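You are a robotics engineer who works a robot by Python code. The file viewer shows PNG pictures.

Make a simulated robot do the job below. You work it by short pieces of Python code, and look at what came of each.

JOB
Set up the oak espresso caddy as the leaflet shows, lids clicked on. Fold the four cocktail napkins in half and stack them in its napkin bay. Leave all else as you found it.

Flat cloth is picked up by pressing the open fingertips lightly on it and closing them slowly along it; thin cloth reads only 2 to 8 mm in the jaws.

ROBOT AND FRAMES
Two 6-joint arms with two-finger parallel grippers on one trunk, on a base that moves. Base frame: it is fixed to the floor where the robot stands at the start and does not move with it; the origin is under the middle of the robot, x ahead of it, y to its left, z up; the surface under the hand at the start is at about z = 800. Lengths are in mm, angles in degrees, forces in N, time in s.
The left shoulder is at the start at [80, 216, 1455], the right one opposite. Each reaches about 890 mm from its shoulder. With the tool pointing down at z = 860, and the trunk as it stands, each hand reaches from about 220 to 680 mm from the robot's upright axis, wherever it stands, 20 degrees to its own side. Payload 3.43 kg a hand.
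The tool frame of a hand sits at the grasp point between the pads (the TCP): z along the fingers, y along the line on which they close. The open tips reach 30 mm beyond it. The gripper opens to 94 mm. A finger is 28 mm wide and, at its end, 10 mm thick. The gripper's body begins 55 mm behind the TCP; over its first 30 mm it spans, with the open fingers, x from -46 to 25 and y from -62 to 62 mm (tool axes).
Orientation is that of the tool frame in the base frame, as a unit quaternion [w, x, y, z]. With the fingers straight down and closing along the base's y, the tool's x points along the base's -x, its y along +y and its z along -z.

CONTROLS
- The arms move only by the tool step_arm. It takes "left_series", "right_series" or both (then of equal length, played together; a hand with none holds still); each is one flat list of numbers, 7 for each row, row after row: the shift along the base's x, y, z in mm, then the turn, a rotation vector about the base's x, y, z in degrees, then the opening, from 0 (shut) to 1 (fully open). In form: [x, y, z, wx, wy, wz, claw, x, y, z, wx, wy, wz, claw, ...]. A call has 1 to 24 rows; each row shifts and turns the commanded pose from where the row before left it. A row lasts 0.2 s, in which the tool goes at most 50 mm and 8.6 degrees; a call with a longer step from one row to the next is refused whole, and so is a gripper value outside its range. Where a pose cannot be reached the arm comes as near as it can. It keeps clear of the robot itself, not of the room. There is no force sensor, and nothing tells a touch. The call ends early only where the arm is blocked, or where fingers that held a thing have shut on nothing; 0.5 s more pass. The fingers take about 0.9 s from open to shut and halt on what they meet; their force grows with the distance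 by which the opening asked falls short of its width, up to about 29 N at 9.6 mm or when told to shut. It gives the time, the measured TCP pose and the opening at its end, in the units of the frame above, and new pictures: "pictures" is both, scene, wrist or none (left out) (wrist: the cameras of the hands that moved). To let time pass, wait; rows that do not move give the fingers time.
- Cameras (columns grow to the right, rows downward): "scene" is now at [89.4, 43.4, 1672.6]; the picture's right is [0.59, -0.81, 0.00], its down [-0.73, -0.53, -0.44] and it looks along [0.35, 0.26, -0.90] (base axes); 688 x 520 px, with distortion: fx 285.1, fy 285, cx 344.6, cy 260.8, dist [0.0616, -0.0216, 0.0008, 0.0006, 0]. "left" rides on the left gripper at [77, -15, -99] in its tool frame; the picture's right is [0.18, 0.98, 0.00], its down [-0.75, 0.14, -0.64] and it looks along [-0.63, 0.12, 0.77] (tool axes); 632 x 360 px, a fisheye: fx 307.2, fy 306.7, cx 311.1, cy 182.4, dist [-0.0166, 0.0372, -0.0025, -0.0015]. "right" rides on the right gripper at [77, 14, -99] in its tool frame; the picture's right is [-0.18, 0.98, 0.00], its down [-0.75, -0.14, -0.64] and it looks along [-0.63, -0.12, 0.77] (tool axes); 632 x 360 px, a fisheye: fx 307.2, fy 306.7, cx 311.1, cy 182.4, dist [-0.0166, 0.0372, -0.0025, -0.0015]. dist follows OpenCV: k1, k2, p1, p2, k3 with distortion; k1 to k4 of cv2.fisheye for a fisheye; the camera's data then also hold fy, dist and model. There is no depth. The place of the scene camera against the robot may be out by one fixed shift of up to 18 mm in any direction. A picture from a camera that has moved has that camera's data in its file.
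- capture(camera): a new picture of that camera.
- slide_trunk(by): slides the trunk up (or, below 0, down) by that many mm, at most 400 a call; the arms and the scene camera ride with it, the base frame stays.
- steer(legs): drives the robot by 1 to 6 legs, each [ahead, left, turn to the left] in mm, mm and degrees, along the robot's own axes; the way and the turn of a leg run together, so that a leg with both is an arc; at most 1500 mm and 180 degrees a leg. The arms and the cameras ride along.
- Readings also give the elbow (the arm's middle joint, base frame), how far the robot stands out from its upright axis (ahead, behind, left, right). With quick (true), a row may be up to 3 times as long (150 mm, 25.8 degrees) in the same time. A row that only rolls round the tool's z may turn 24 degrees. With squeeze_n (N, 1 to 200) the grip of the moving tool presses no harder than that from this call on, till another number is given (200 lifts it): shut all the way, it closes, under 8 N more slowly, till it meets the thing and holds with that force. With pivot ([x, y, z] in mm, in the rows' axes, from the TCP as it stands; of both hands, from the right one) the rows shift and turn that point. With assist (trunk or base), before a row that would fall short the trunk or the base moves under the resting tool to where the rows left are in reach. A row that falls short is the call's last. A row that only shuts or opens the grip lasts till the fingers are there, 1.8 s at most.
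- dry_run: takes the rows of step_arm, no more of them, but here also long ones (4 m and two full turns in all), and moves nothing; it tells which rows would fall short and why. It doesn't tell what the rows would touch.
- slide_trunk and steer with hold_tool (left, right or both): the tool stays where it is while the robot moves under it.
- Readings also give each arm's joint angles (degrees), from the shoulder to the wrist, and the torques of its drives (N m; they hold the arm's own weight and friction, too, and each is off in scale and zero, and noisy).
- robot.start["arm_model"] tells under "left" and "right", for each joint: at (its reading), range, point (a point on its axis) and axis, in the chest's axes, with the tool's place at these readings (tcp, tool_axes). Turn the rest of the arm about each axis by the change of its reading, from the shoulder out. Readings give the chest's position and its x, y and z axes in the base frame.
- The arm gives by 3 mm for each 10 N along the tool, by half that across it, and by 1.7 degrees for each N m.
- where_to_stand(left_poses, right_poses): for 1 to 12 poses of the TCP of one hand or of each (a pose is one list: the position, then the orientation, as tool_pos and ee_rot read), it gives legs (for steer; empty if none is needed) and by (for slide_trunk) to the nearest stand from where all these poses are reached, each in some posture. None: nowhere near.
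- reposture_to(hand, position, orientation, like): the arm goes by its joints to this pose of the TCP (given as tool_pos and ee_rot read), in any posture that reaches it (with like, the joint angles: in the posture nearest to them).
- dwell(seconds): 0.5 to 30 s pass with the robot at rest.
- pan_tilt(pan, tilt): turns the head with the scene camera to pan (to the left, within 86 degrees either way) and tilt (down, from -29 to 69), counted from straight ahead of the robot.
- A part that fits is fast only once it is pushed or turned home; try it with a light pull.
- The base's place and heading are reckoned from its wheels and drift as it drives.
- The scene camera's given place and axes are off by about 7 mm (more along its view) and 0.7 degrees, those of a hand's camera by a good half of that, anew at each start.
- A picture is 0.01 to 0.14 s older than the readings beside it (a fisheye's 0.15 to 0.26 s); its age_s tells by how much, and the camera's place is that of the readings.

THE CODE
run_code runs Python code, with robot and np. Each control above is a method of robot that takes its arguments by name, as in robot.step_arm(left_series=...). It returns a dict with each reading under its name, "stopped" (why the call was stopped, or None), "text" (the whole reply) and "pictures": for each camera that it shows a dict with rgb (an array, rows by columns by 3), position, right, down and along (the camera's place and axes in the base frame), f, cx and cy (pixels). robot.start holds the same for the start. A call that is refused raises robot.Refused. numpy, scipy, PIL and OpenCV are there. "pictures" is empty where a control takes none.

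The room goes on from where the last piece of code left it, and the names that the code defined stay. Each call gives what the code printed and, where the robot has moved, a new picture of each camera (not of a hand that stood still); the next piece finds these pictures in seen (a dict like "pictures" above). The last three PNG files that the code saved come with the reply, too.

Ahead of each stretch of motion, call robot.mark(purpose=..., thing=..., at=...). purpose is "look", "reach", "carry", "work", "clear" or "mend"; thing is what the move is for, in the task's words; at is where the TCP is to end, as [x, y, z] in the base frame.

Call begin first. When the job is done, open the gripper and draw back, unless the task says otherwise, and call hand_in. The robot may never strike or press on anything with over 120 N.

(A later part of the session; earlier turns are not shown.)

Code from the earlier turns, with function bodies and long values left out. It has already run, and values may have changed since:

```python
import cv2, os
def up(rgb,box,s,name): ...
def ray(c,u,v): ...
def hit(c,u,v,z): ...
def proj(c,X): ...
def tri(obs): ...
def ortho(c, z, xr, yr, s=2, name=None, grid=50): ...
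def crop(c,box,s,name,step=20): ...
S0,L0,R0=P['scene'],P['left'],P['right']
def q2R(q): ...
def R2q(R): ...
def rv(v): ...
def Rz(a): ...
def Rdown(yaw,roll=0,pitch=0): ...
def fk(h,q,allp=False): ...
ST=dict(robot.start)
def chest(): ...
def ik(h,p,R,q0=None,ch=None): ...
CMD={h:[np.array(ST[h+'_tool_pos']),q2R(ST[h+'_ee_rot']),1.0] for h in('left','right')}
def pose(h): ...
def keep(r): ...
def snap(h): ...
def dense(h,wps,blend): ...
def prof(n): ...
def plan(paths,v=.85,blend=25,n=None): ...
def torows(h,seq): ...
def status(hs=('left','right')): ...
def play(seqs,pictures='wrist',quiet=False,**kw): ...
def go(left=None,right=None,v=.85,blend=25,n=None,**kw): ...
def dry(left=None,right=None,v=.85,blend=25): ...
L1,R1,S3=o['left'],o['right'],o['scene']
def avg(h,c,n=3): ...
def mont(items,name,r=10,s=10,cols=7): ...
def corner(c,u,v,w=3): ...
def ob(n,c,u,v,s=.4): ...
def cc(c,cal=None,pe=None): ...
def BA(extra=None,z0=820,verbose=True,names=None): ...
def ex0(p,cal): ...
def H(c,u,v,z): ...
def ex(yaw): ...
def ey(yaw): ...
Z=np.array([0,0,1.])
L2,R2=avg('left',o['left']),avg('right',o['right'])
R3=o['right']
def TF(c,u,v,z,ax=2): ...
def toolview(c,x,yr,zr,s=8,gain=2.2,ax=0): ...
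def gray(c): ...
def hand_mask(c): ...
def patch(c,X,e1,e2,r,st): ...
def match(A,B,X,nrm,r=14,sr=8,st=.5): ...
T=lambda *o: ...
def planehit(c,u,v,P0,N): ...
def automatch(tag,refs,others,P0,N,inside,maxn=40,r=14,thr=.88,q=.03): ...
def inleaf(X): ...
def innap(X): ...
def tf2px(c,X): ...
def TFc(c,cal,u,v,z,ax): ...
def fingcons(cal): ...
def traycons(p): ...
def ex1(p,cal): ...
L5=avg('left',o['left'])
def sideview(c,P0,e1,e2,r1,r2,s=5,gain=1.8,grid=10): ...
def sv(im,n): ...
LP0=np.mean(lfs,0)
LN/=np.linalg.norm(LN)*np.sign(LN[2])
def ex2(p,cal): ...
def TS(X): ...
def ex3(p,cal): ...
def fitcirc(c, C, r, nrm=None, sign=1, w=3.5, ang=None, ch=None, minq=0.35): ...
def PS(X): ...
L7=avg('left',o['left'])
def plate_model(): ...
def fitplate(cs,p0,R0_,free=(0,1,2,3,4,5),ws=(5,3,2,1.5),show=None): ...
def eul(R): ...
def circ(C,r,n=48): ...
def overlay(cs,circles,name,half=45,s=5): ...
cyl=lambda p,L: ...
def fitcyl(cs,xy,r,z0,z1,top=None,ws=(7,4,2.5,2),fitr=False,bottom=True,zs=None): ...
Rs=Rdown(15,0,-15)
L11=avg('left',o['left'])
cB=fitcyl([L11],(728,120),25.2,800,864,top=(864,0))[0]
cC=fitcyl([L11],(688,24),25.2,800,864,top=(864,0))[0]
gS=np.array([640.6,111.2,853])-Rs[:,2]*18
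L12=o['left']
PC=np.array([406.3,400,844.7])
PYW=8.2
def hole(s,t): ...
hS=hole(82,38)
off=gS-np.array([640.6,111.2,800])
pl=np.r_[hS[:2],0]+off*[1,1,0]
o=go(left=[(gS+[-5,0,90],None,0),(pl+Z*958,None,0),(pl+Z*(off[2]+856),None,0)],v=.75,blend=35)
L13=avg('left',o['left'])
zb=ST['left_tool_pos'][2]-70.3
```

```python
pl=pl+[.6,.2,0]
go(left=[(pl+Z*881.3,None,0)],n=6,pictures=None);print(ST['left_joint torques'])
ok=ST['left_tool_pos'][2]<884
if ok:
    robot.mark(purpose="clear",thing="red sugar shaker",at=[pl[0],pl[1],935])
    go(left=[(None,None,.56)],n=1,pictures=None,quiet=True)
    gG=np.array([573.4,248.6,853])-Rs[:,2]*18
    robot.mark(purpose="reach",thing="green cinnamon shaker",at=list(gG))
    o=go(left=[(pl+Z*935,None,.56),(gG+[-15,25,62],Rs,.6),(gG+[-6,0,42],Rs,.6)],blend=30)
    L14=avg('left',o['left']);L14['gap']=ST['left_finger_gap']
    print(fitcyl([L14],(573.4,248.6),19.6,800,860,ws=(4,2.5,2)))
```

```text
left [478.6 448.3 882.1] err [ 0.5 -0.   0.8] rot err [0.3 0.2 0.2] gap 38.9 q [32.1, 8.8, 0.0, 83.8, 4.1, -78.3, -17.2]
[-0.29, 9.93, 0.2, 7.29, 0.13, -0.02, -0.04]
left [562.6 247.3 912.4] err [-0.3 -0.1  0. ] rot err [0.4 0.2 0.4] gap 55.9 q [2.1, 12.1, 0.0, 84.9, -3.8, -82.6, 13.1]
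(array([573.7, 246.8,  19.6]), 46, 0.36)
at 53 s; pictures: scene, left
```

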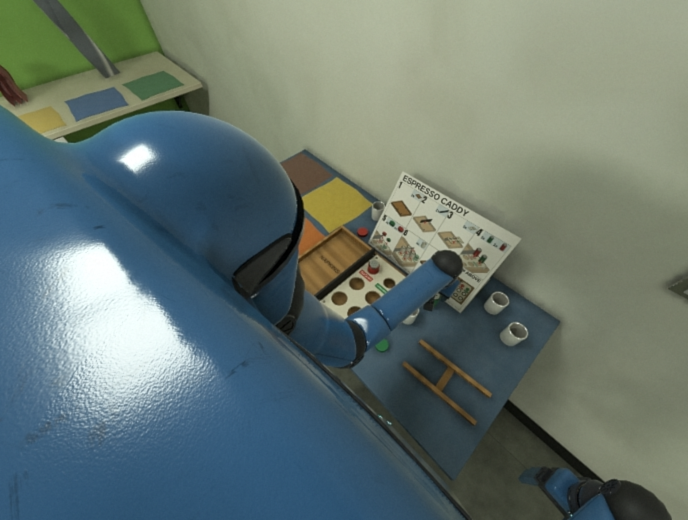

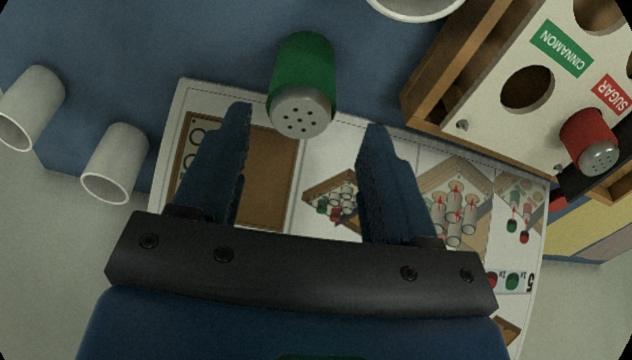

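```python
gG=np.array([573.6,247.4,853])-Rs[:,2]*18
go(left=[(gG,Rs,.6)],n=4,pictures=None)
o=go(left=[(None,None,0)],n=1,pictures='wrist');L15=o['left'];L15['gap']=ST['left_finger_gap']
x=fitcyl([L15],(573.6,247.4),19.6,800,860,ws=(3,2,2));print(x)
PC=np.array([406.9,400.2,844.5]);PYW=8.3
hC=hole(82,-38);off=L15['tp']-np.r_[x[0][:2],800];print(off)
pl=np.r_[hC[:2],0]+off*[1,1,0]
robot.mark(purpose="carry",thing="green cinnamon shaker",at=[pl[0],pl[1],off[2]+812])
o=go(left=[(gG+[-3,3,72],None,0),(pl+Z*942,None,0),(pl+Z*(off[2]+854),None,0)],v=.7,blend=25)
L16=avg('left',o['left']);L16['gap']=ST['left_finger_gap']
zb=L16['tp'][2]-off[2];sc=L16['tp']-off
print('shaker',sc,'hole',fitcirc(L16,hC,20.9,ang=np.arange(130,250,3),w=2.5))
sv(np.hstack([overlay([L15],cyl(x[0],[(800,19.5),(860,19.5),(870,16.5)]),None),overlay([L16],cyl(sc,[(zb,19.5),(zb+60,19.5),(zb+70,16.5)])+[(hC,21)],None)]),'a.png')
```

```text
left [569.2 245.6 870.7] err [ 0.1 -0.6  0.3] rot err [0.4 0.1 0.2] gap 55.9 q [1.9, 13.7, 0.0, 75.3, -3.9, -74.4, 13.8]
left [569.5 245.8 870.7] err [ 0.4 -0.4  0.3] rot err [0.3 0.2 0.2] gap 38.9 q [2.0, 13.7, 0.0, 75.2, -3.9, -74.5, 13.8]
(array([574.5, 248.6,  19.6]), 27, 0.56)
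[-5.  -2.8 70.7]
left [488.6 371.8 924.9] err [0.1 0.1 0.2] rot err [0.2 0.2 0.1] gap 38.9 q [21.6, 4.6, 0.0, 96.8, 1.4, -86.6, -6.4]
shaker [493.6 374.6 854.2] hole (array([492.3, 373.6, 844.5]), np.float64(20.907663750442364), 40, 0.04459457281049417)
at 57 s; pictures: scene, left, a.png
```

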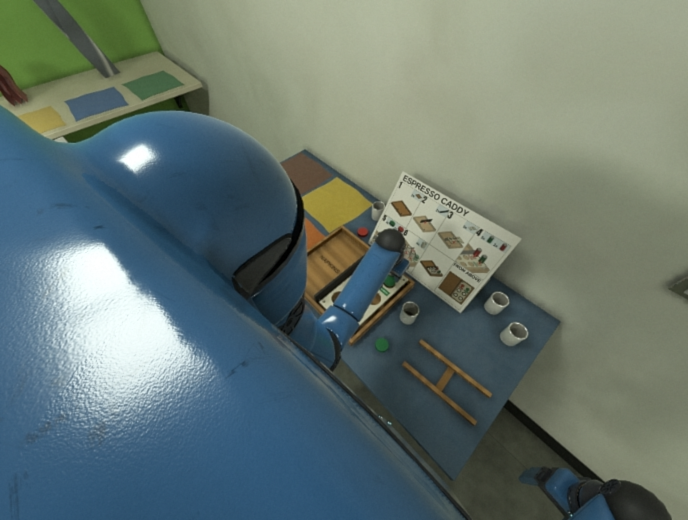

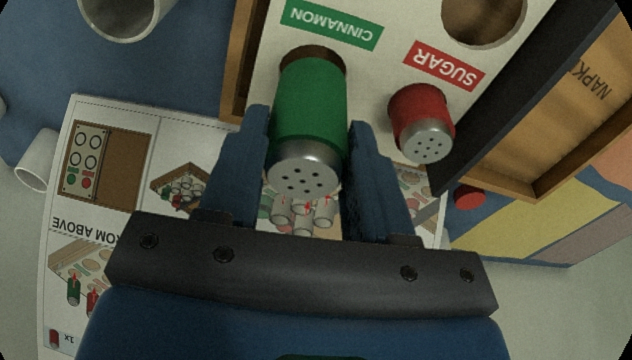

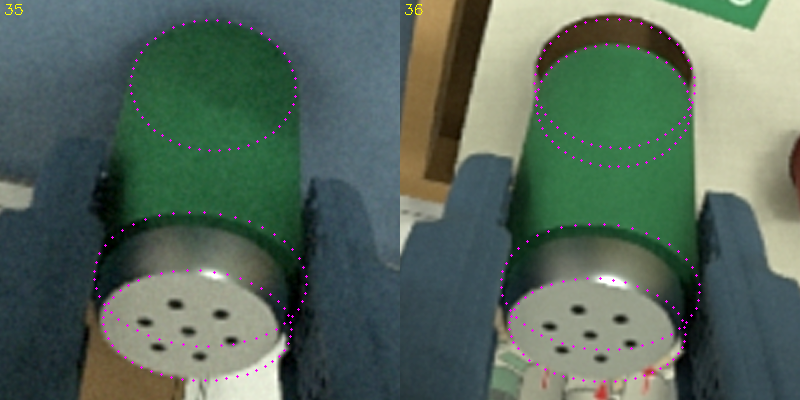

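```python
pl=pl+[-1.1,-.5,0]
go(left=[(pl+Z*881.5,None,0)],n=6,pictures=None);print(ST['left_joint torques'])
def chroma(c,k):
    a=c['rgb'].astype(np.float32);return a[...,k]*2-a.sum(2)+a[...,k]
for z in (812,815,818):
    print(z,[fitcirc(c,(345,226,z),20.5,sign=-1,w=4,ch=chroma(c,1))[:2] for c in(R2,R3,L1,L7)])
sv(np.vstack([overlay([R2,R3,L1,L7],cyl((345,226),[(800,20.5),(815,20.5)]),None),overlay([L13,L16,L14,L5],cyl((572,628),[(800,20.5),(815,20.5)]),None)]),'a.png')
```

```text
left [487.6 370.8 882.2] err [ 0.2 -0.4  0.7] rot err [0.2 0.2 0.1] gap 38.9 q [21.5, 4.3, 0.0, 89.4, 1.5, -79.0, -6.5]
[0.09, 10.11, 0.36, 7.34, 0.18, 0.19, -0.03]
812 [(array([345.2, 229.2, 812. ]), np.float64(22.365929170896752)), (array([342.9, 222.5, 812. ]), np.float64(19.224299403373465)), (array([346.2, 229.8, 812. ]), np.float64(20.605744725088673)), (array([343.3, 233.6, 812. ]), np.float64(20.648725470137368))]
815 [(array([345.2, 230.1, 815. ]), np.float64(20.36821818009041)), (array([345. , 230.3, 815. ]), np.float64(20.254771489308872)), (array([345.2, 231.8, 815. ]), np.float64(20.326173576737084)), (array([343.7, 229. , 815. ]), np.float64(20.277460369737508))]
818 [(array([344.6, 228.3, 818. ]), np.float64(19.96956305047842)), (array([344.3, 227.9, 818. ]), np.float64(19.734663833173464)), (array([344.1, 233.9, 818. ]), np.float64(20.050282292576345)), (array([344.2, 224.2, 818. ]), np.float64(19.885971976451447))]
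at 58 s; pictures: scene, left, a.png
```

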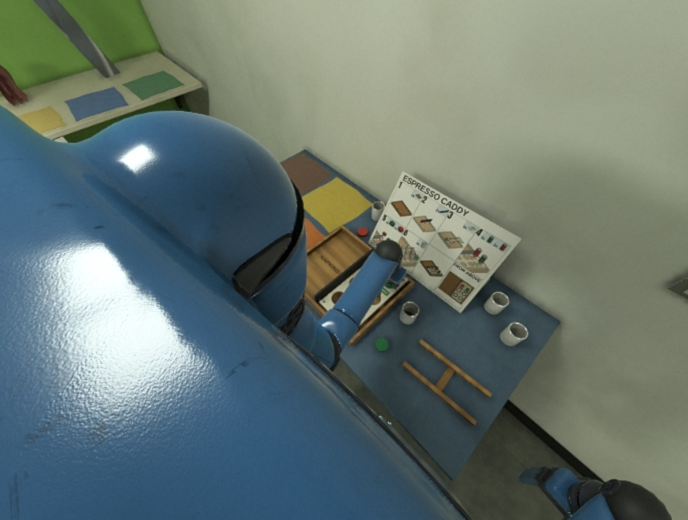

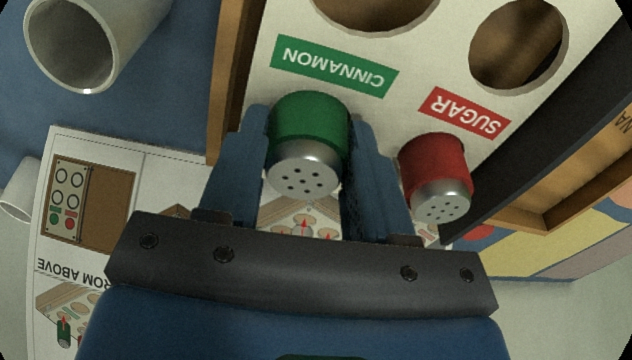

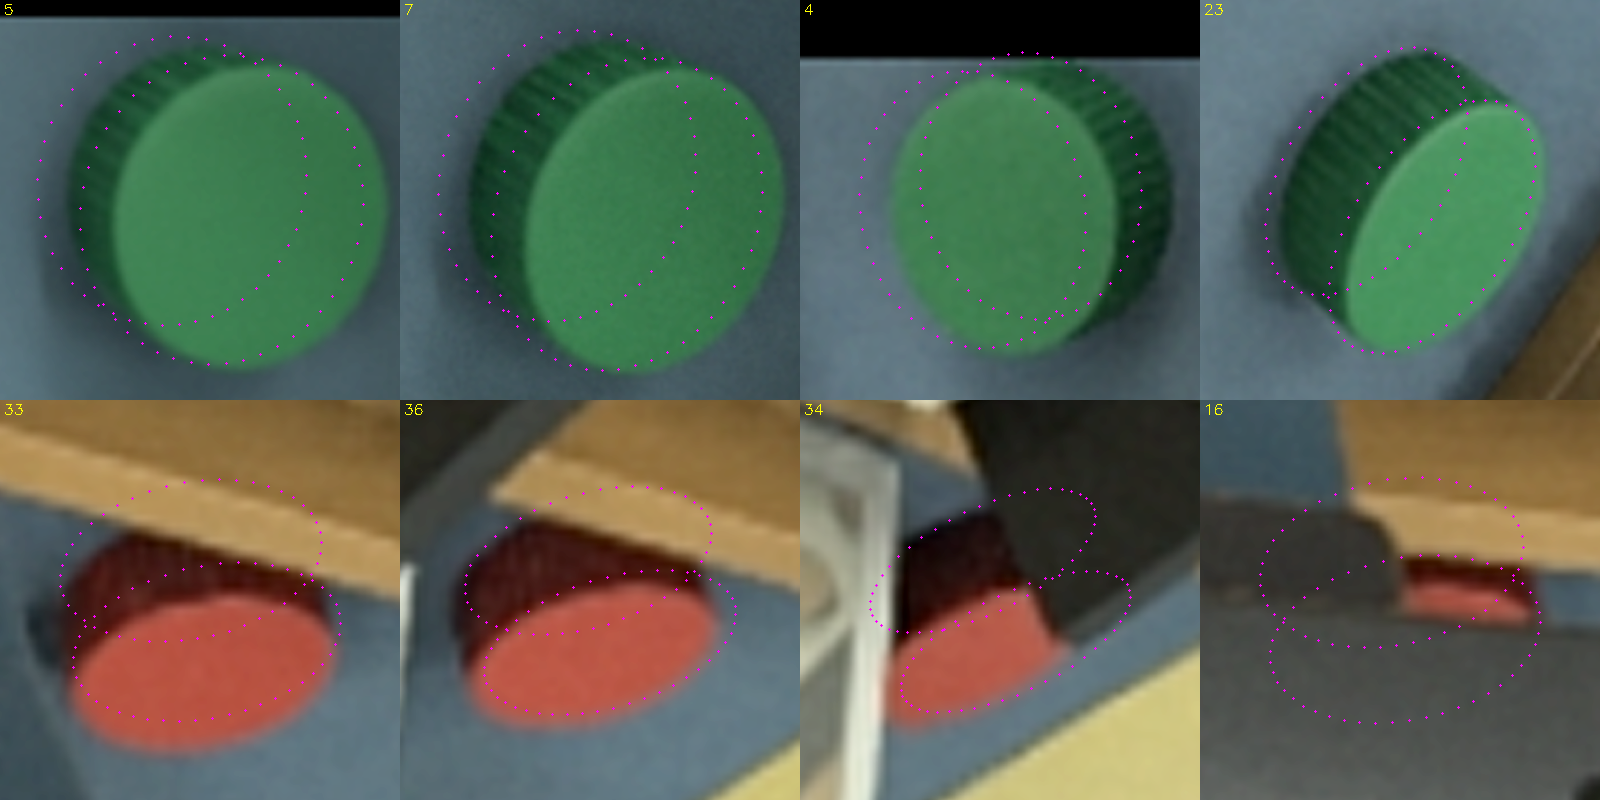

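```python
robot.mark(purpose="clear",thing="green cinnamon shaker",at=[pl[0],pl[1],935])
go(left=[(None,None,.56)],n=1,pictures=None,quiet=True)
Rv=Rdown(8.3);gl=np.array([344.8,230.3,833.])
robot.mark(purpose="reach",thing="green lid",at=list(gl))
o=go(left=[(pl+Z*938,None,.56),(gl+[10,15,85],Rv,.58),(gl+Z*32,Rv,.58)],blend=30)
L17=avg('left',o['left']);L17['gap']=ST['left_finger_gap']
print(fitcirc(L17,(344.8,230.3,814.5),20.3,sign=-1,w=3,ch=chroma(L17,1)),fitcyl([L17],gl,20.4,800,814.5,top=(814.5,0),ws=(3,2,2)))
```

```text
left [344.7 229.6 864.9] err [-0.1 -0.7 -0.1] rot err [0.1 0.1 0.3] gap 52.9 q [2.9, -14.3, 0.0, 106.5, -0.1, -92.4, 5.7]
(array([344.5, 230. , 814.5]), np.float64(20.293781902789256), 72, 0.1718269449320946) (array([344.9, 229.9,  20.4]), 62, 0.35)
at 61 s; pictures: scene, left
```

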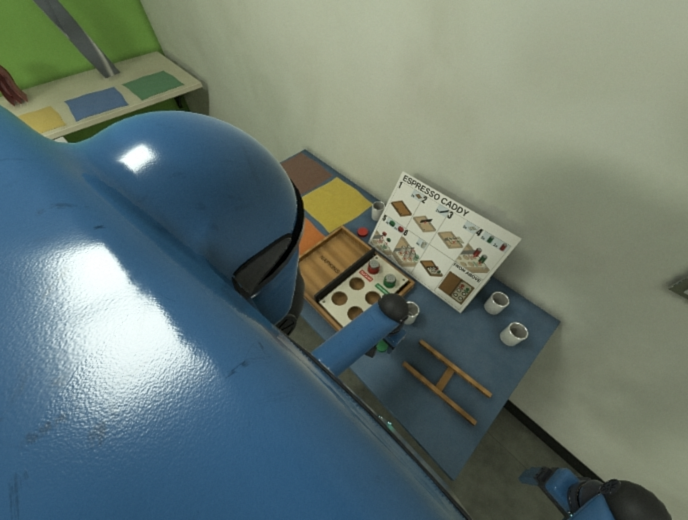

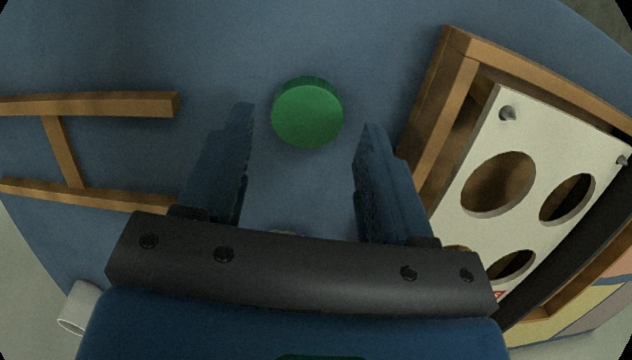

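```python
gl=np.array([344.8,230.5,832.6])
go(left=[(gl,Rv,.58)],n=4,pictures=None)
o=go(left=[(None,None,0)],n=1,pictures='wrist');L18=avg('left',o['left']);L18['gap']=ST['left_finger_gap']
lc=fitcirc(L18,(344.8,230.3,814.5),20.3,sign=-1,w=2,ch=chroma(L18,1));print(lc)
robot.mark(purpose="carry",thing="green lid",at=[492.3,373.6,904])
o=go(left=[(gl+[5,3,85],None,0),((462,315,932),None,0)],v=.75,blend=30)
L19=avg('left',o['left']);L19['gap']=ST['left_finger_gap']
crop(L19,(230,40,560,260),4.5,'a.png',10)
```

```text
left [344.7 230.5 832.6] err [-0.1  0.   0. ] rot err [0.1 0.1 0.3] gap 52.9 q [3.2, -13.6, 0.0, 100.1, -0.1, -86.6, 5.4]
left [345.1 230.5 832.8] err [0.3 0.  0.2] rot err [0.1 0.1 0.3] gap 39.7 q [3.2, -13.5, 0.0, 100.0, -0.1, -86.7, 5.4]
(array([345.7, 230.7, 814.5]), np.float64(20.505709991494452), 33, 0.1331895270493746)
left [461.5 314.3 931.6] err [-0.5 -0.7 -0.4] rot err [0.1 0.1 0.3] gap 39.7 q [14.4, 6.3, 0.0, 97.1, -0.1, -103.5, -5.9]
at 66 s; pictures: scene, left, a.png
```

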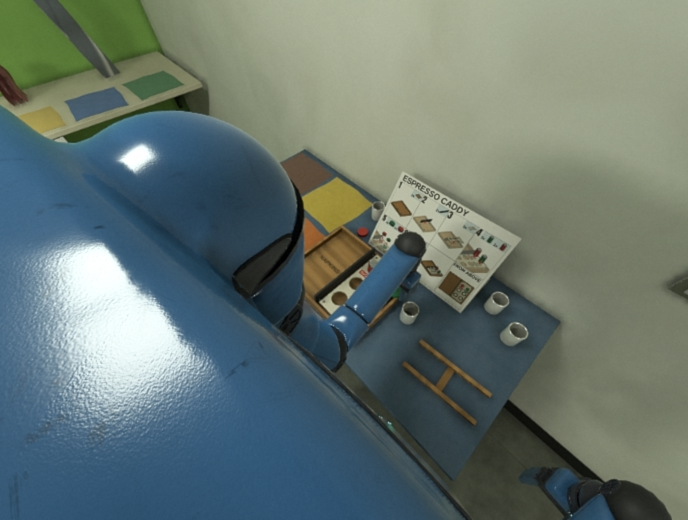

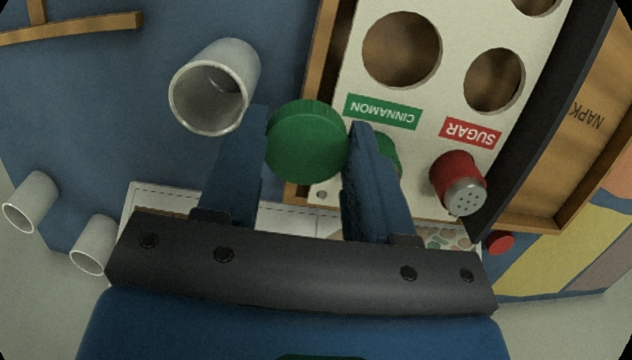

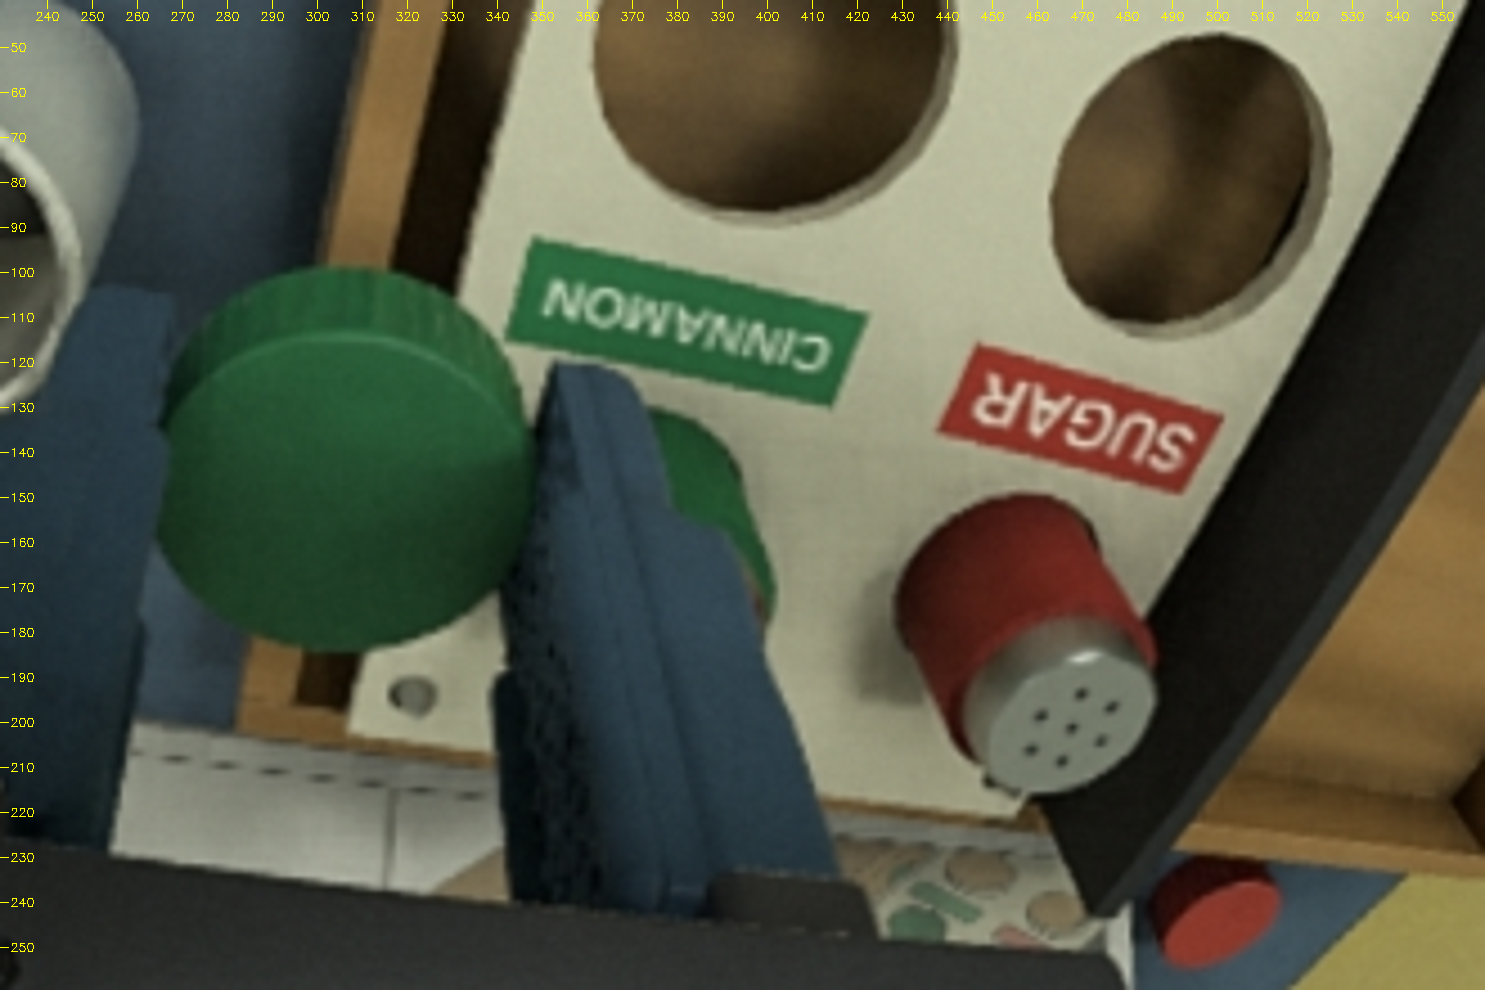

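```python
def dark(c,u,v,r=2.2):
    g=gray(c)
    for i in range(4):
        yy,xx=np.mgrid[int(v)-4:int(v)+6,int(u)-4:int(u)+6];w=np.exp(-((xx-u)**2+(yy-v)**2)/(2*r*r));p=g[yy,xx];w=w*np.clip(np.percentile(p,70)-p,0,None)
        u,v=(w*xx).sum()/w.sum(),(w*yy).sum()/w.sum()
    return u,v
o_=[(L14,*dark(L14,600,157,1.5)),(L16,*dark(L16,428,149)),(L19,*dark(L19,467.5,201,1.7))];print(o_[0][1:],o_[1][1:],o_[2][1:])
rcap=T(*o_);print('red cap',rcap)
gh=TF(L16,*dark(L16,302.5,181),0);k=cc(L16);X=hit(k,*dark(L16,302.5,181),L16['tp'][2]-.5)-L16['tp'];gcap=np.array([487.6,370.8,882.2])+X;print('green cap',gcap)
lh=fitcirc(L19,L19['tp']+[.6,.2,-18.3],20.4,sign=-1,w=2,ch=chroma(L19,1));lo=lh[0]-L19['tp'];print('lid in hand',lo,lh[1:])
tg=np.r_[gcap[:2]-lo[:2],0]
o=go(left=[(tg+Z*926,None,0)],n=4)
L20=avg('left',o['left']);L20['gap']=ST['left_finger_gap']
sv(overlay([L20],cyl(gcap,[(844.5,19.5),(872,19.5),(872,16.5)])+cyl(L20['tp']+lo,[(L20['tp'][2]-32.8,20.4)]),None),'a.png')
print(fitcyl([L20],gcap,19.6,844.5,872,ws=(2.5,2),bottom=False,zs=(847,865)),fitcirc(L20,np.r_[gcap[:2],844.5],20.9,ang=np.arange(130,250,3),w=2))
```

```text
(np.float64(599.4965464111622), np.float64(159.36093074763198)) (np.float64(427.6354009931563), np.float64(147.783311597147)) (np.float64(467.7591637809234), np.float64(201.35131171386595))
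red cap (array([486.1, 454.1, 875. ]), [array([-0.1,  2.9]), array([ 1.1, -0.6]), array([-1.2, -2.2])])
green cap [493.  372.4 881.7]
lid in hand [  0.5   0.1 -18.3] (np.float64(20.510707635401275), 25, 0.21872023146432795)
left [491.9 371.8 926.4] err [-0.6 -0.5  0.4] rot err [0.1 0.1 0.3] gap 39.7 q [20.7, 13.7, 0.0, 86.5, -0.1, -100.3, -12.1]
(array([487.5, 371.9,  19.6]), 29, 0.2) (array([493.5, 374. , 844.5]), np.float64(21.247260885402937), 40, 0.10184816999879232)
at 68 s; pictures: scene, left, a.png
```

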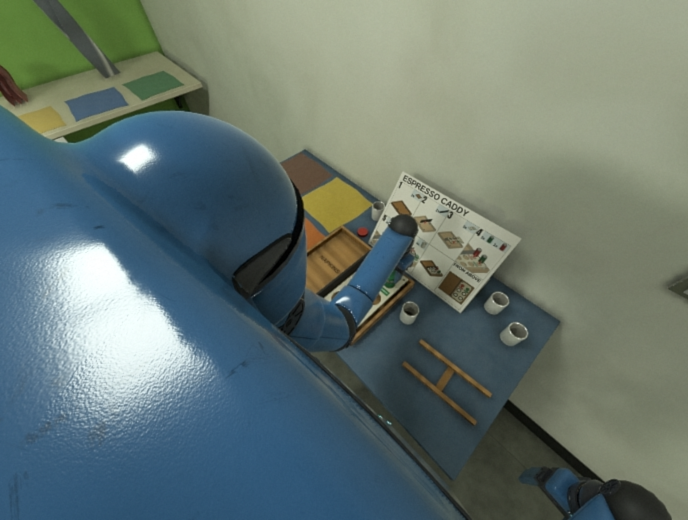

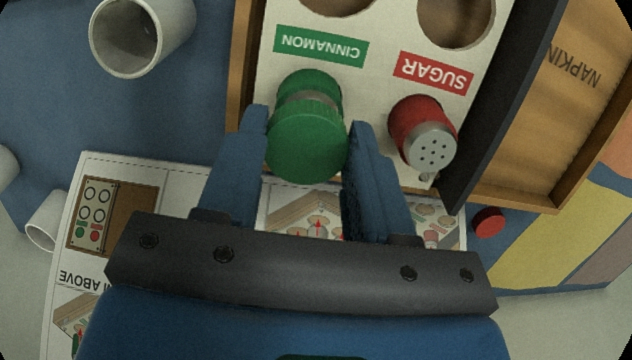

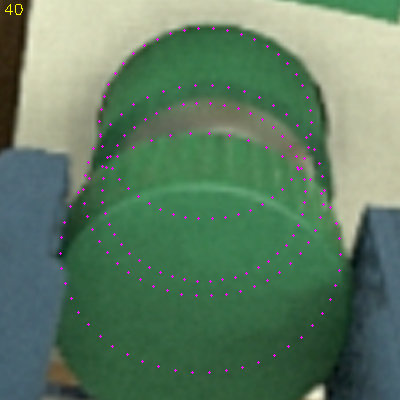

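```python
tg=tg+[.4,1.0,0]
robot.mark(purpose="work",thing="green lid",at=[tg[0],tg[1],903])
go(left=[(tg+Z*909,None,0)],n=4,pictures=None);print(ST['left_joint torques'])
o=go(left=[(tg+Z*899,None,0)],n=3);print(ST['left_joint torques'])
L21=avg('left',o['left']);L21['gap']=ST['left_finger_gap']
sv(np.hstack([toolview(L20,20,(-35,35),(-10,70),8,1.5),toolview(L21,20,(-35,35),(-10,70),8,1.5)]),'a.png')
```

```text
left [492.5 372.2 909.2] err [-0.4 -1.1  0.2] rot err [0.1 0.2 0.3] gap 39.7 q [20.7, 13.7, 0.0, 83.4, -0.1, -97.3, -12.1]
[0.07, 12.06, 0.48, 7.36, 0.19, -0.01, -0.08]
left [491.7 372.8 906. ] err [-1.2 -0.5  7. ] rot err [0.2 0.2 0.3] gap 39.7 q [20.7, 14.0, 0.0, 82.2, -0.3, -96.4, -12.2]
[-2.1, 8.05, 0.33, 3.78, 0.56, 0.82, 0.01]
at 70 s; pictures: scene, left, a.png
```

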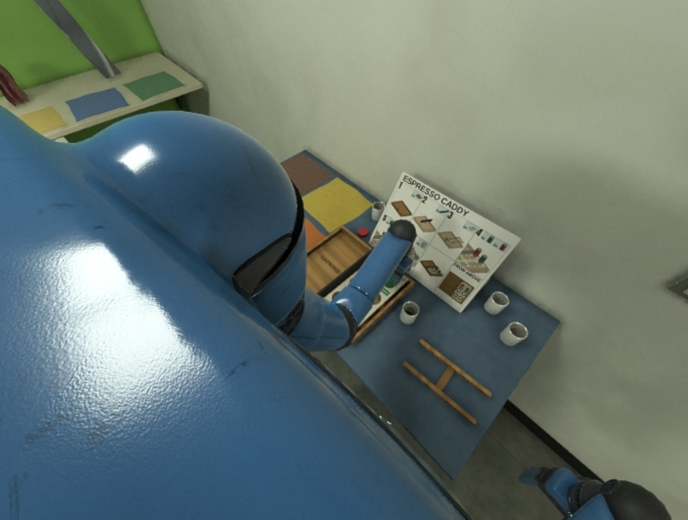

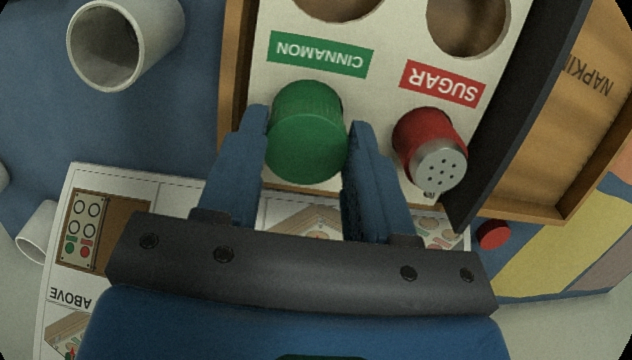

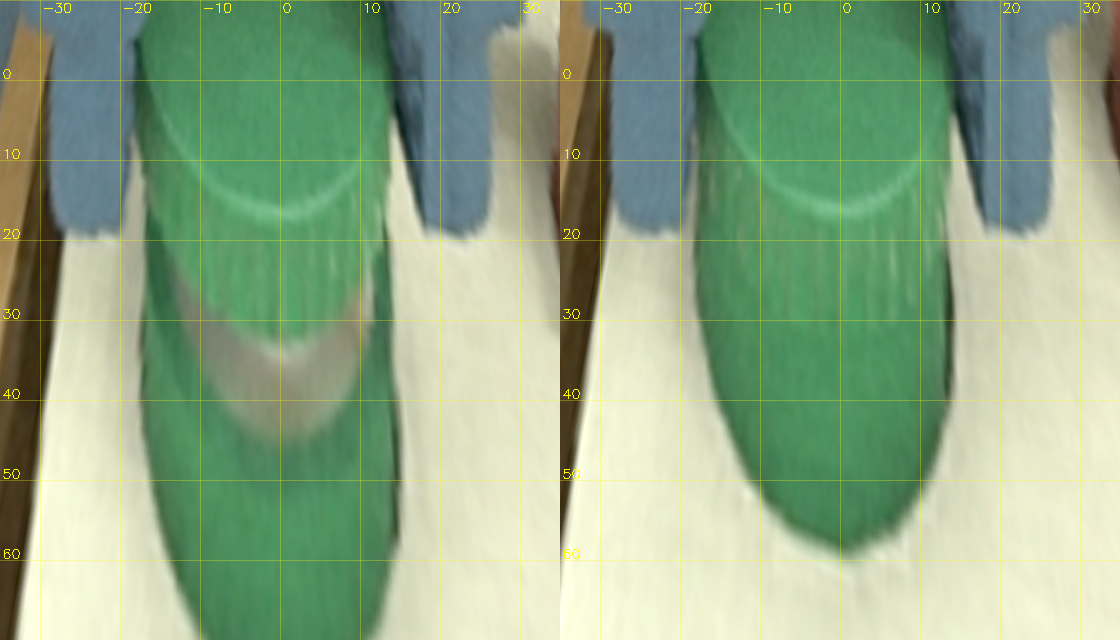

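```python
o=go(left=[(tg+Z*893.5,None,0)],n=2);print(ST['left_joint torques'])
L22=avg('left',o['left']);L22['gap']=ST['left_finger_gap']
o=go(left=[(tg+Z*913,None,0)],n=3);print(ST['left_joint torques'])
L23=avg('left',o['left']);L23['gap']=ST['left_finger_gap']
sv(np.hstack([toolview(c,20,(-30,30),(-10,75),8,1.5) for c in(L21,L22,L23)]),'a.png')
```

```text
left [491.9 372.8 905.9] err [-1.  -0.5 12.4] rot err [ 0.4 -0.1  0.3] gap 39.7 q [20.8, 14.1, 0.0, 81.9, -0.3, -96.0, -12.2]
[-1.14, 4.31, 0.46, 1.57, 0.45, 0.88, -0.06]
left [492.3 372.4 912.9] err [-0.6 -0.9 -0.1] rot err [0.1 0.1 0.3] gap 39.7 q [20.8, 13.7, 0.0, 83.9, -0.1, -97.8, -12.2]
[-0.58, 12.46, 0.51, 6.97, 0.17, -0.01, -0.06]
at 71 s; pictures: scene, left, a.png
```

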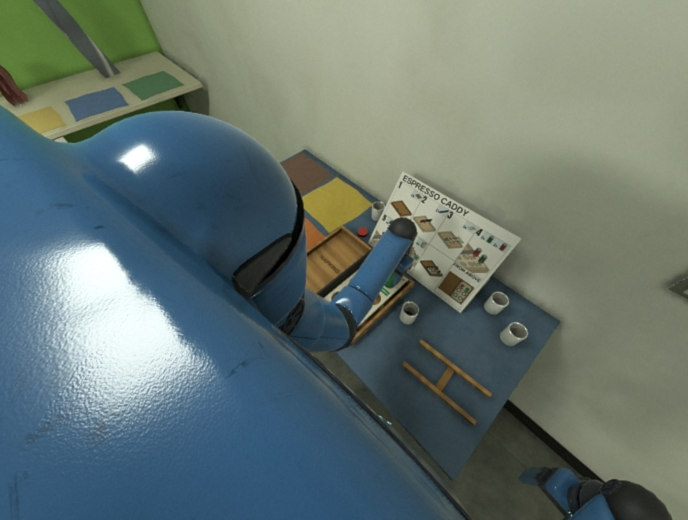

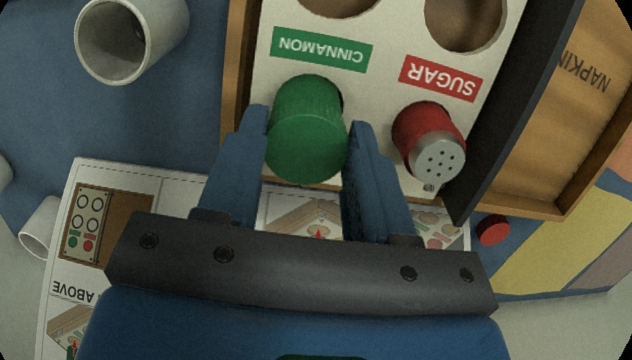

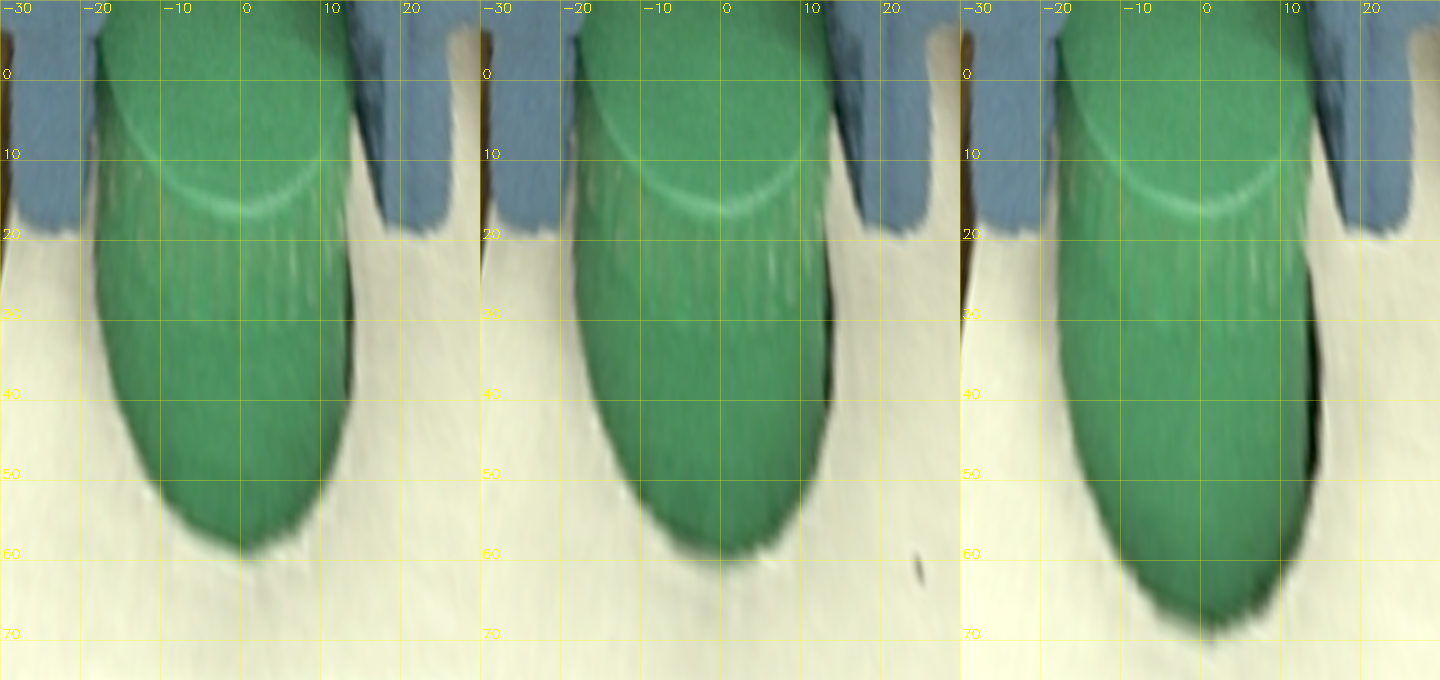

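```python
ims=[]
for c in(L20,L22,L23):
    t=cv2.resize(c['rgb'][60:150,258:358],None,fx=5.3,fy=5.3,interpolation=cv2.INTER_CUBIC);ims.append(np.clip(t*2.,0,255).astype(np.uint8))
    uv=proj(cc(c),np.array([[20,0,z] for z in range(26,56,2)])@c['tR'].T+c['tp']).astype(np.float32)
    print(cv2.remap(cv2.GaussianBlur(c['rgb'][...,1],(7,1),3),uv[None,:,0],uv[None,:,1],cv2.INTER_LINEAR)[0])
sv(np.hstack(ims),'a.png')
```

```text
[ 92  91  89  87 104  90  79  78  77  76  71  70  71  76  82]
[84 83 83 80 78 80 80 80 80 79 78 76 72 72 71]
[92 91 88 87 87 88 89 88 88 88 88 87 84 83 83]
at 71 s; pictures: a.png
```

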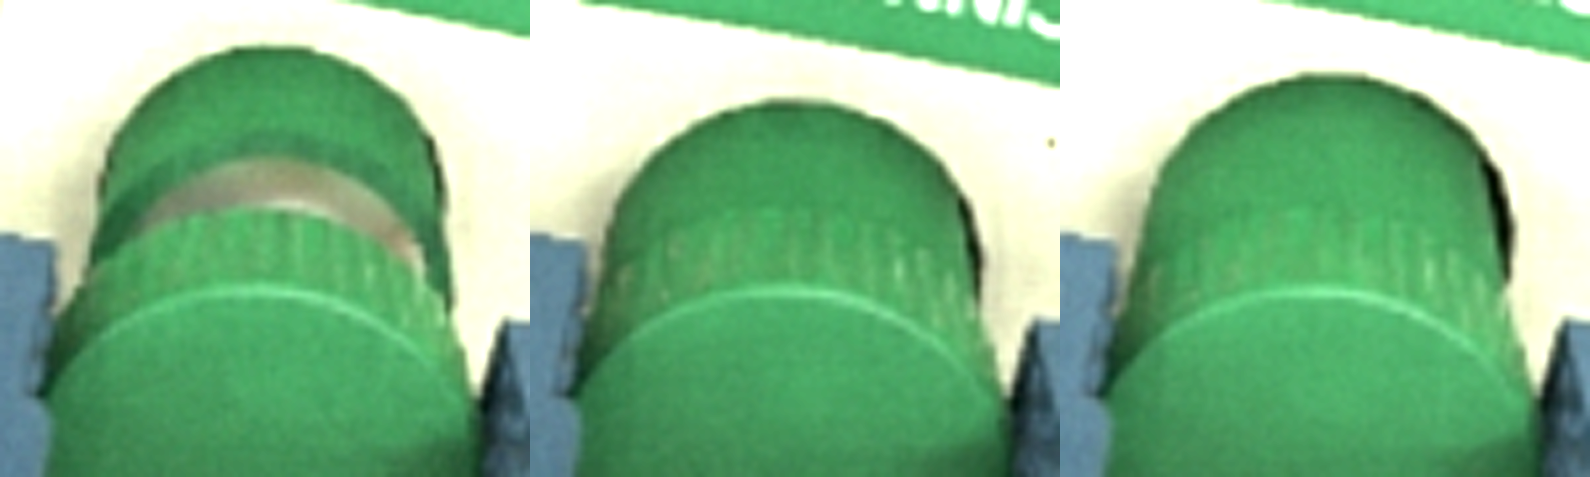

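```python
for c in(L13,L16,L19,L20,L21): print(fitcirc(c,(579,631,814.5),20.3,sign=-1,w=4,ch=chroma(c,0))[:3])
for c,u,v in[(L0,378,147),(L0,384,240),(L20,466,222),(L20,467,245)]: print(TS(planehit(c,u,v,LP0,LN)))
print(TS((579,631,814)),TS((678,665,864)))
o_=[(L19,*dark(L19,467.5,201,1.7)),(L20,*dark(L20,433,151.5)),(L22,*dark(L22,443,171)),(L23,*dark(L23,439.5,163.5))];print([np.round(a[1:],1) for a in o_]);print(T(*o_))
crop(L23,(380,90,540,260),6,'a.png',10)
def CH(dz): return (np.array([0,0,1455.+dz]),np.eye(3))
for dz in(0,-200,-220,-240):
    print(dz)
    for p,y in[((579,631,833),-82),((579,631,870),-82),((555,590,925),-82),((540,570,930),-60)]: print('  ',p,*ik('left',p,Rdown(y),ch=CH(dz)))
print(ik('left',(482,449,935),Rdown(8),ch=CH(-70)))
```

```text
(array([579.8, 633.9, 814.5]), np.float64(20.673455361619606), 51)
(array([576.4, 629. , 814.5]), np.float64(20.097629660845605), 70)
(array([578. , 632.5, 814.5]), np.float64(20.516910832781868), 69)
(array([578.9, 633.6, 814.5]), np.float64(20.657593153827108), 72)
(array([578. , 632.3, 814.5]), np.float64(20.410335683169183), 60)
[183.7  65.5 801.5]
[240.7  66.6 901.9]
[195.   68.4 821.4]
[207.7  68.6 843.8]
[204.2 113.5 814. ] [307.1 133.  864. ]
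[array([467.8, 201.4]), array([432.7, 152.1]), array([441.9, 171.2]), array([440. , 163.6])]
(array([483.9, 450.8, 880.7]), [array([ 0.1, -0.1]), array([ 0.2, -0.3]), array([0.3, 0.1]), array([-0.7,  0.3])])
0
   (579, 631, 833) [  39.8   49.     0.    12.5   -0.   -48.  -121.8] 65.5
   (579, 631, 870) [  39.8   52.     0.    12.5   -0.   -53.6 -121.8] 49.7
   (555, 590, 925) [  38.2   55.8    0.    12.5   -0.   -67.8 -120.2] 2.1
   (540, 570, 930) [ 37.6  42.1   0.   40.7  -0.  -82.9 -97.6] 0.0
-200
   (579, 631, 833) [  39.8   65.6    0.    12.5   -0.   -78.  -121.8] 0.6
   (579, 631, 870) [  39.8   59.5    0.    32.    -0.   -91.5 -121.8] 0.0
   (555, 590, 925) [  38.2   48.8    0.    63.4   -0.  -112.2 -120.2] 0.0
   (540, 570, 930) [  37.6   44.3    0.    72.2   -0.  -115.   -97.6] 8.0
-220
   (579, 631, 833) [  39.8   60.7    0.    26.5   -0.   -87.2 -121.8] 0.0
   (579, 631, 870) [  39.8   59.1    0.    36.5   -0.   -95.6 -121.8] 0.0
   (555, 590, 925) [  38.2   50.     0.    64.8   -0.  -114.8 -120.2] 0.0
   (540, 570, 930) [  37.6   45.1    0.    73.6   -0.  -115.   -97.6] 18.2
-240
   (579, 631, 833) [  39.8   59.4    0.    32.8   -0.   -92.2 -121.8] 0.0
   (579, 631, 870) [  39.8   59.2    0.    39.9   -0.   -99.1 -121.8] 0.0
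   (555, 590, 925) [  38.2   51.4    0.    65.    -0.  -115.  -120.2] 9.1
   (540, 570, 930) [  37.6   45.8    0.    75.    -0.  -115.   -97.6] 28.1
(array([  30.1,   19.6,    0. ,   92.2,   -0. , -111.8,  -22.1]), 0.0)
at 71 s; pictures: a.png
```

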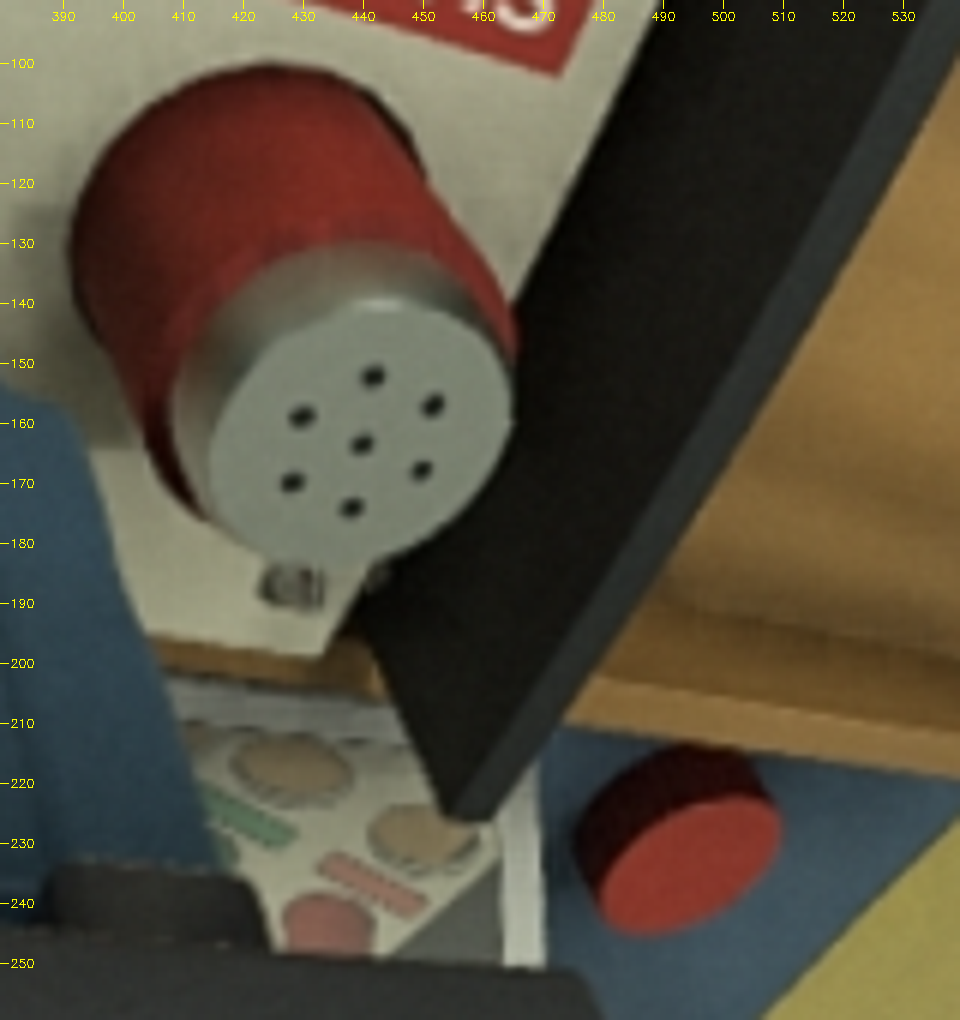

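```python
rcap=T(*o_)[0]
W=np.array([546,573,916.]);Rq=Rdown(90)
print(ik('left',W,Rq,ch=CH(0)),ik('left',W,Rq,ch=CH(-215)))
robot.mark(purpose="clear",thing="green lid",at=[tg[0],tg[1],940])
go(left=[(tg+Z*905.3,None,0)],n=2,pictures=None)
go(left=[(None,None,.56)],n=1,pictures=None,quiet=True)
rl=np.array([578.3,632.3,832.8])
robot.mark(purpose="reach",thing="red lid",at=list(rl))
go(left=[(tg+Z*942,None,.56),((520,520,940),Rdown(65),.58),(W,Rq,.58)],blend=25,pictures=None)
r=robot.slide_trunk(by=-215,hold_tool='left');keep(r);print(r['text']);status()
```

```text
(array([ 37.5,  46.4,   0. ,  30. ,  -0. , -76.3,  52.5]), 0.0) (array([  37.5,   45.8,    0. ,   69.9,   -0. , -115. ,   52.5]), 4.2)
left [492.6 372.3 906.2] err [-0.3 -1.   0.9] rot err [-0.   0.2  0.3] gap 39.7 q [20.8, 13.8, 0.0, 82.6, -0.1, -96.6, -12.2]
left [545.7 572.1 915.5] err [-0.3 -0.9 -0.5] rot err [-0.2  0.2  0.2] gap 52.5 q [37.4, 46.3, 0.0, 30.1, 0.0, -76.7, 52.7]
t: 79.4
left_tool_pos: [545.3, 572.7, 916.0]
left_ee_rot: [0.002, 0.707, -0.707, 0.0]
left_finger_gap: 52.5
left_joint angles: [37.5, 44.2, 0.0, 68.0, 0.0, -112.4, 52.5]
left_joint torques: [0.22, 18.86, 0.14, 6.48, 0.22, -0.1, -0.08]
left_elbow: [301.0, 386.0, 1036.0]
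left hand out of reach, approached as far as the arm can: row 1
right_tool_pos: [379.5, -220.3, 765.7]
right_ee_rot: [0.0, 0.0, 1.0, 0.0]
right_finger_gap: 77.5
right_joint angles: [0.9, -8.0, 0.0, 116.4, 0.0, -108.3, -0.9]
right_joint torques: [0.37, 5.94, 0.11, 5.87, 0.06, 0.12, 0.07]
right_elbow: [66.0, -215.0, 906.0]
trunk travel left (down, up): [-602.0, 238.0]
robot x, y, heading: [-1.6, -1.0, -0.1]
stands out: [600.0, 330.0, 630.0, 300.0]
chest position: [0.3, 0.1, 1270.0]
chest axes: [[1.0, 0.0, -0.0002], [0.0, 1.0, -0.0001], [0.0002, 0.0001, 1.0]]
head pan, tilt: [54.9, 55.0]
left [545.3 572.7 916. ] err [-0.7 -0.3  0. ] rot err [-0.2  0.2  0. ] gap 52.5 q [37.5, 44.2, 0.0, 68.0, 0.0, -112.4, 52.5]
right [ 379.5 -220.3  765.7] err [  -0.5   -0.3 -184.3] rot err [ 0. -0.  0.] gap 77.5 q [0.9, -8.0, 0.0, 116.4, 0.0, -108.3, -0.9]
at 79 s; pictures: scene, right, left
```

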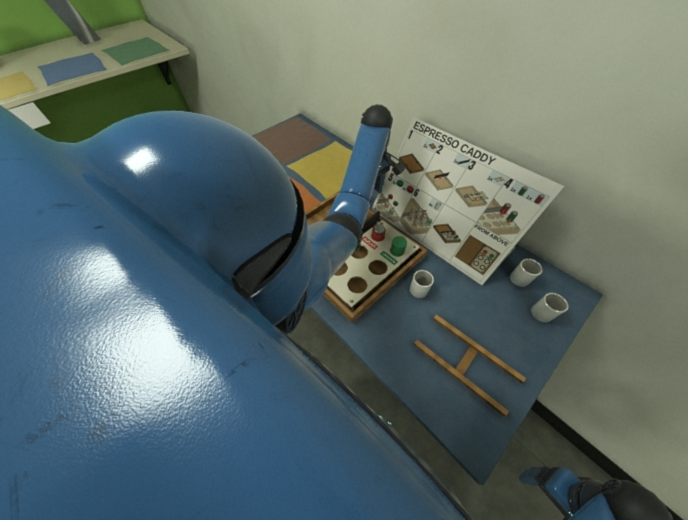

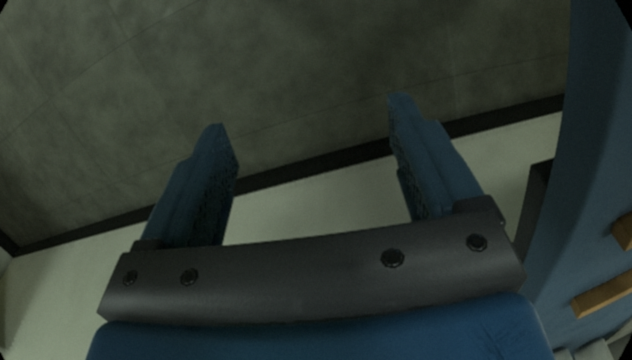

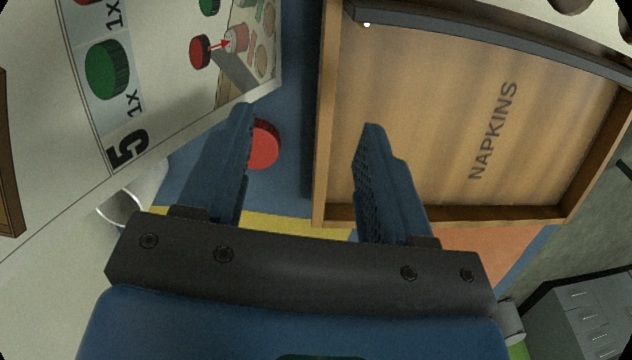

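```python
def resync(hs=('left','right')):
    for h in hs: CMD[h][0]=pose(h)[0]
L24=avg('left',snap('left'));L24['gap']=52.5
resync()
go(left=[((rl[0],rl[1],900),Rq,.58)],v=.6,pictures=None)
r=robot.slide_trunk(by=-35);keep(r);print(ST['chest position']);resync();status()
L25=avg('left',snap('left'));L25['gap']=52.5
print(fitcirc(L25,(rl[0],rl[1],814.5),20.3,sign=-1,w=4,ch=chroma(L25,0)),fitcyl([L25],rl,20.4,800,814.5,top=(814.5,0),ws=(4,2,2)))
crop(L25,(0,0,632,360),2,'a.png')
```

```text
left [578.1 632.  900.2] err [-0.2 -0.3  0.2] rot err [-0.3  0.3  0. ] gap 52.5 q [39.9, 59.4, 0.0, 35.1, 0.0, -94.9, 50.1]
[-0.1, -0.1, 1234.4]
left [578.3 631.9 865.7] err [0. 0. 0.] rot err [-0.1  0.2  0. ] gap 52.5 q [39.9, 59.3, 0.0, 35.4, 0.0, -94.9, 50.1]
right [ 379.4 -220.3  730.7] err [0. 0. 0.] rot err [ 0.  -0.1  0. ] gap 77.5 q [0.9, -8.0, 0.0, 116.4, 0.0, -108.4, -0.9]
(array([577.9, 634. , 814.5]), np.float64(20.437451952147196), 68, 0.07861722842483054) (array([577.8, 633.9,  20.4]), 62, 0.39)
at 82 s; pictures: scene, right, left, a.png
```

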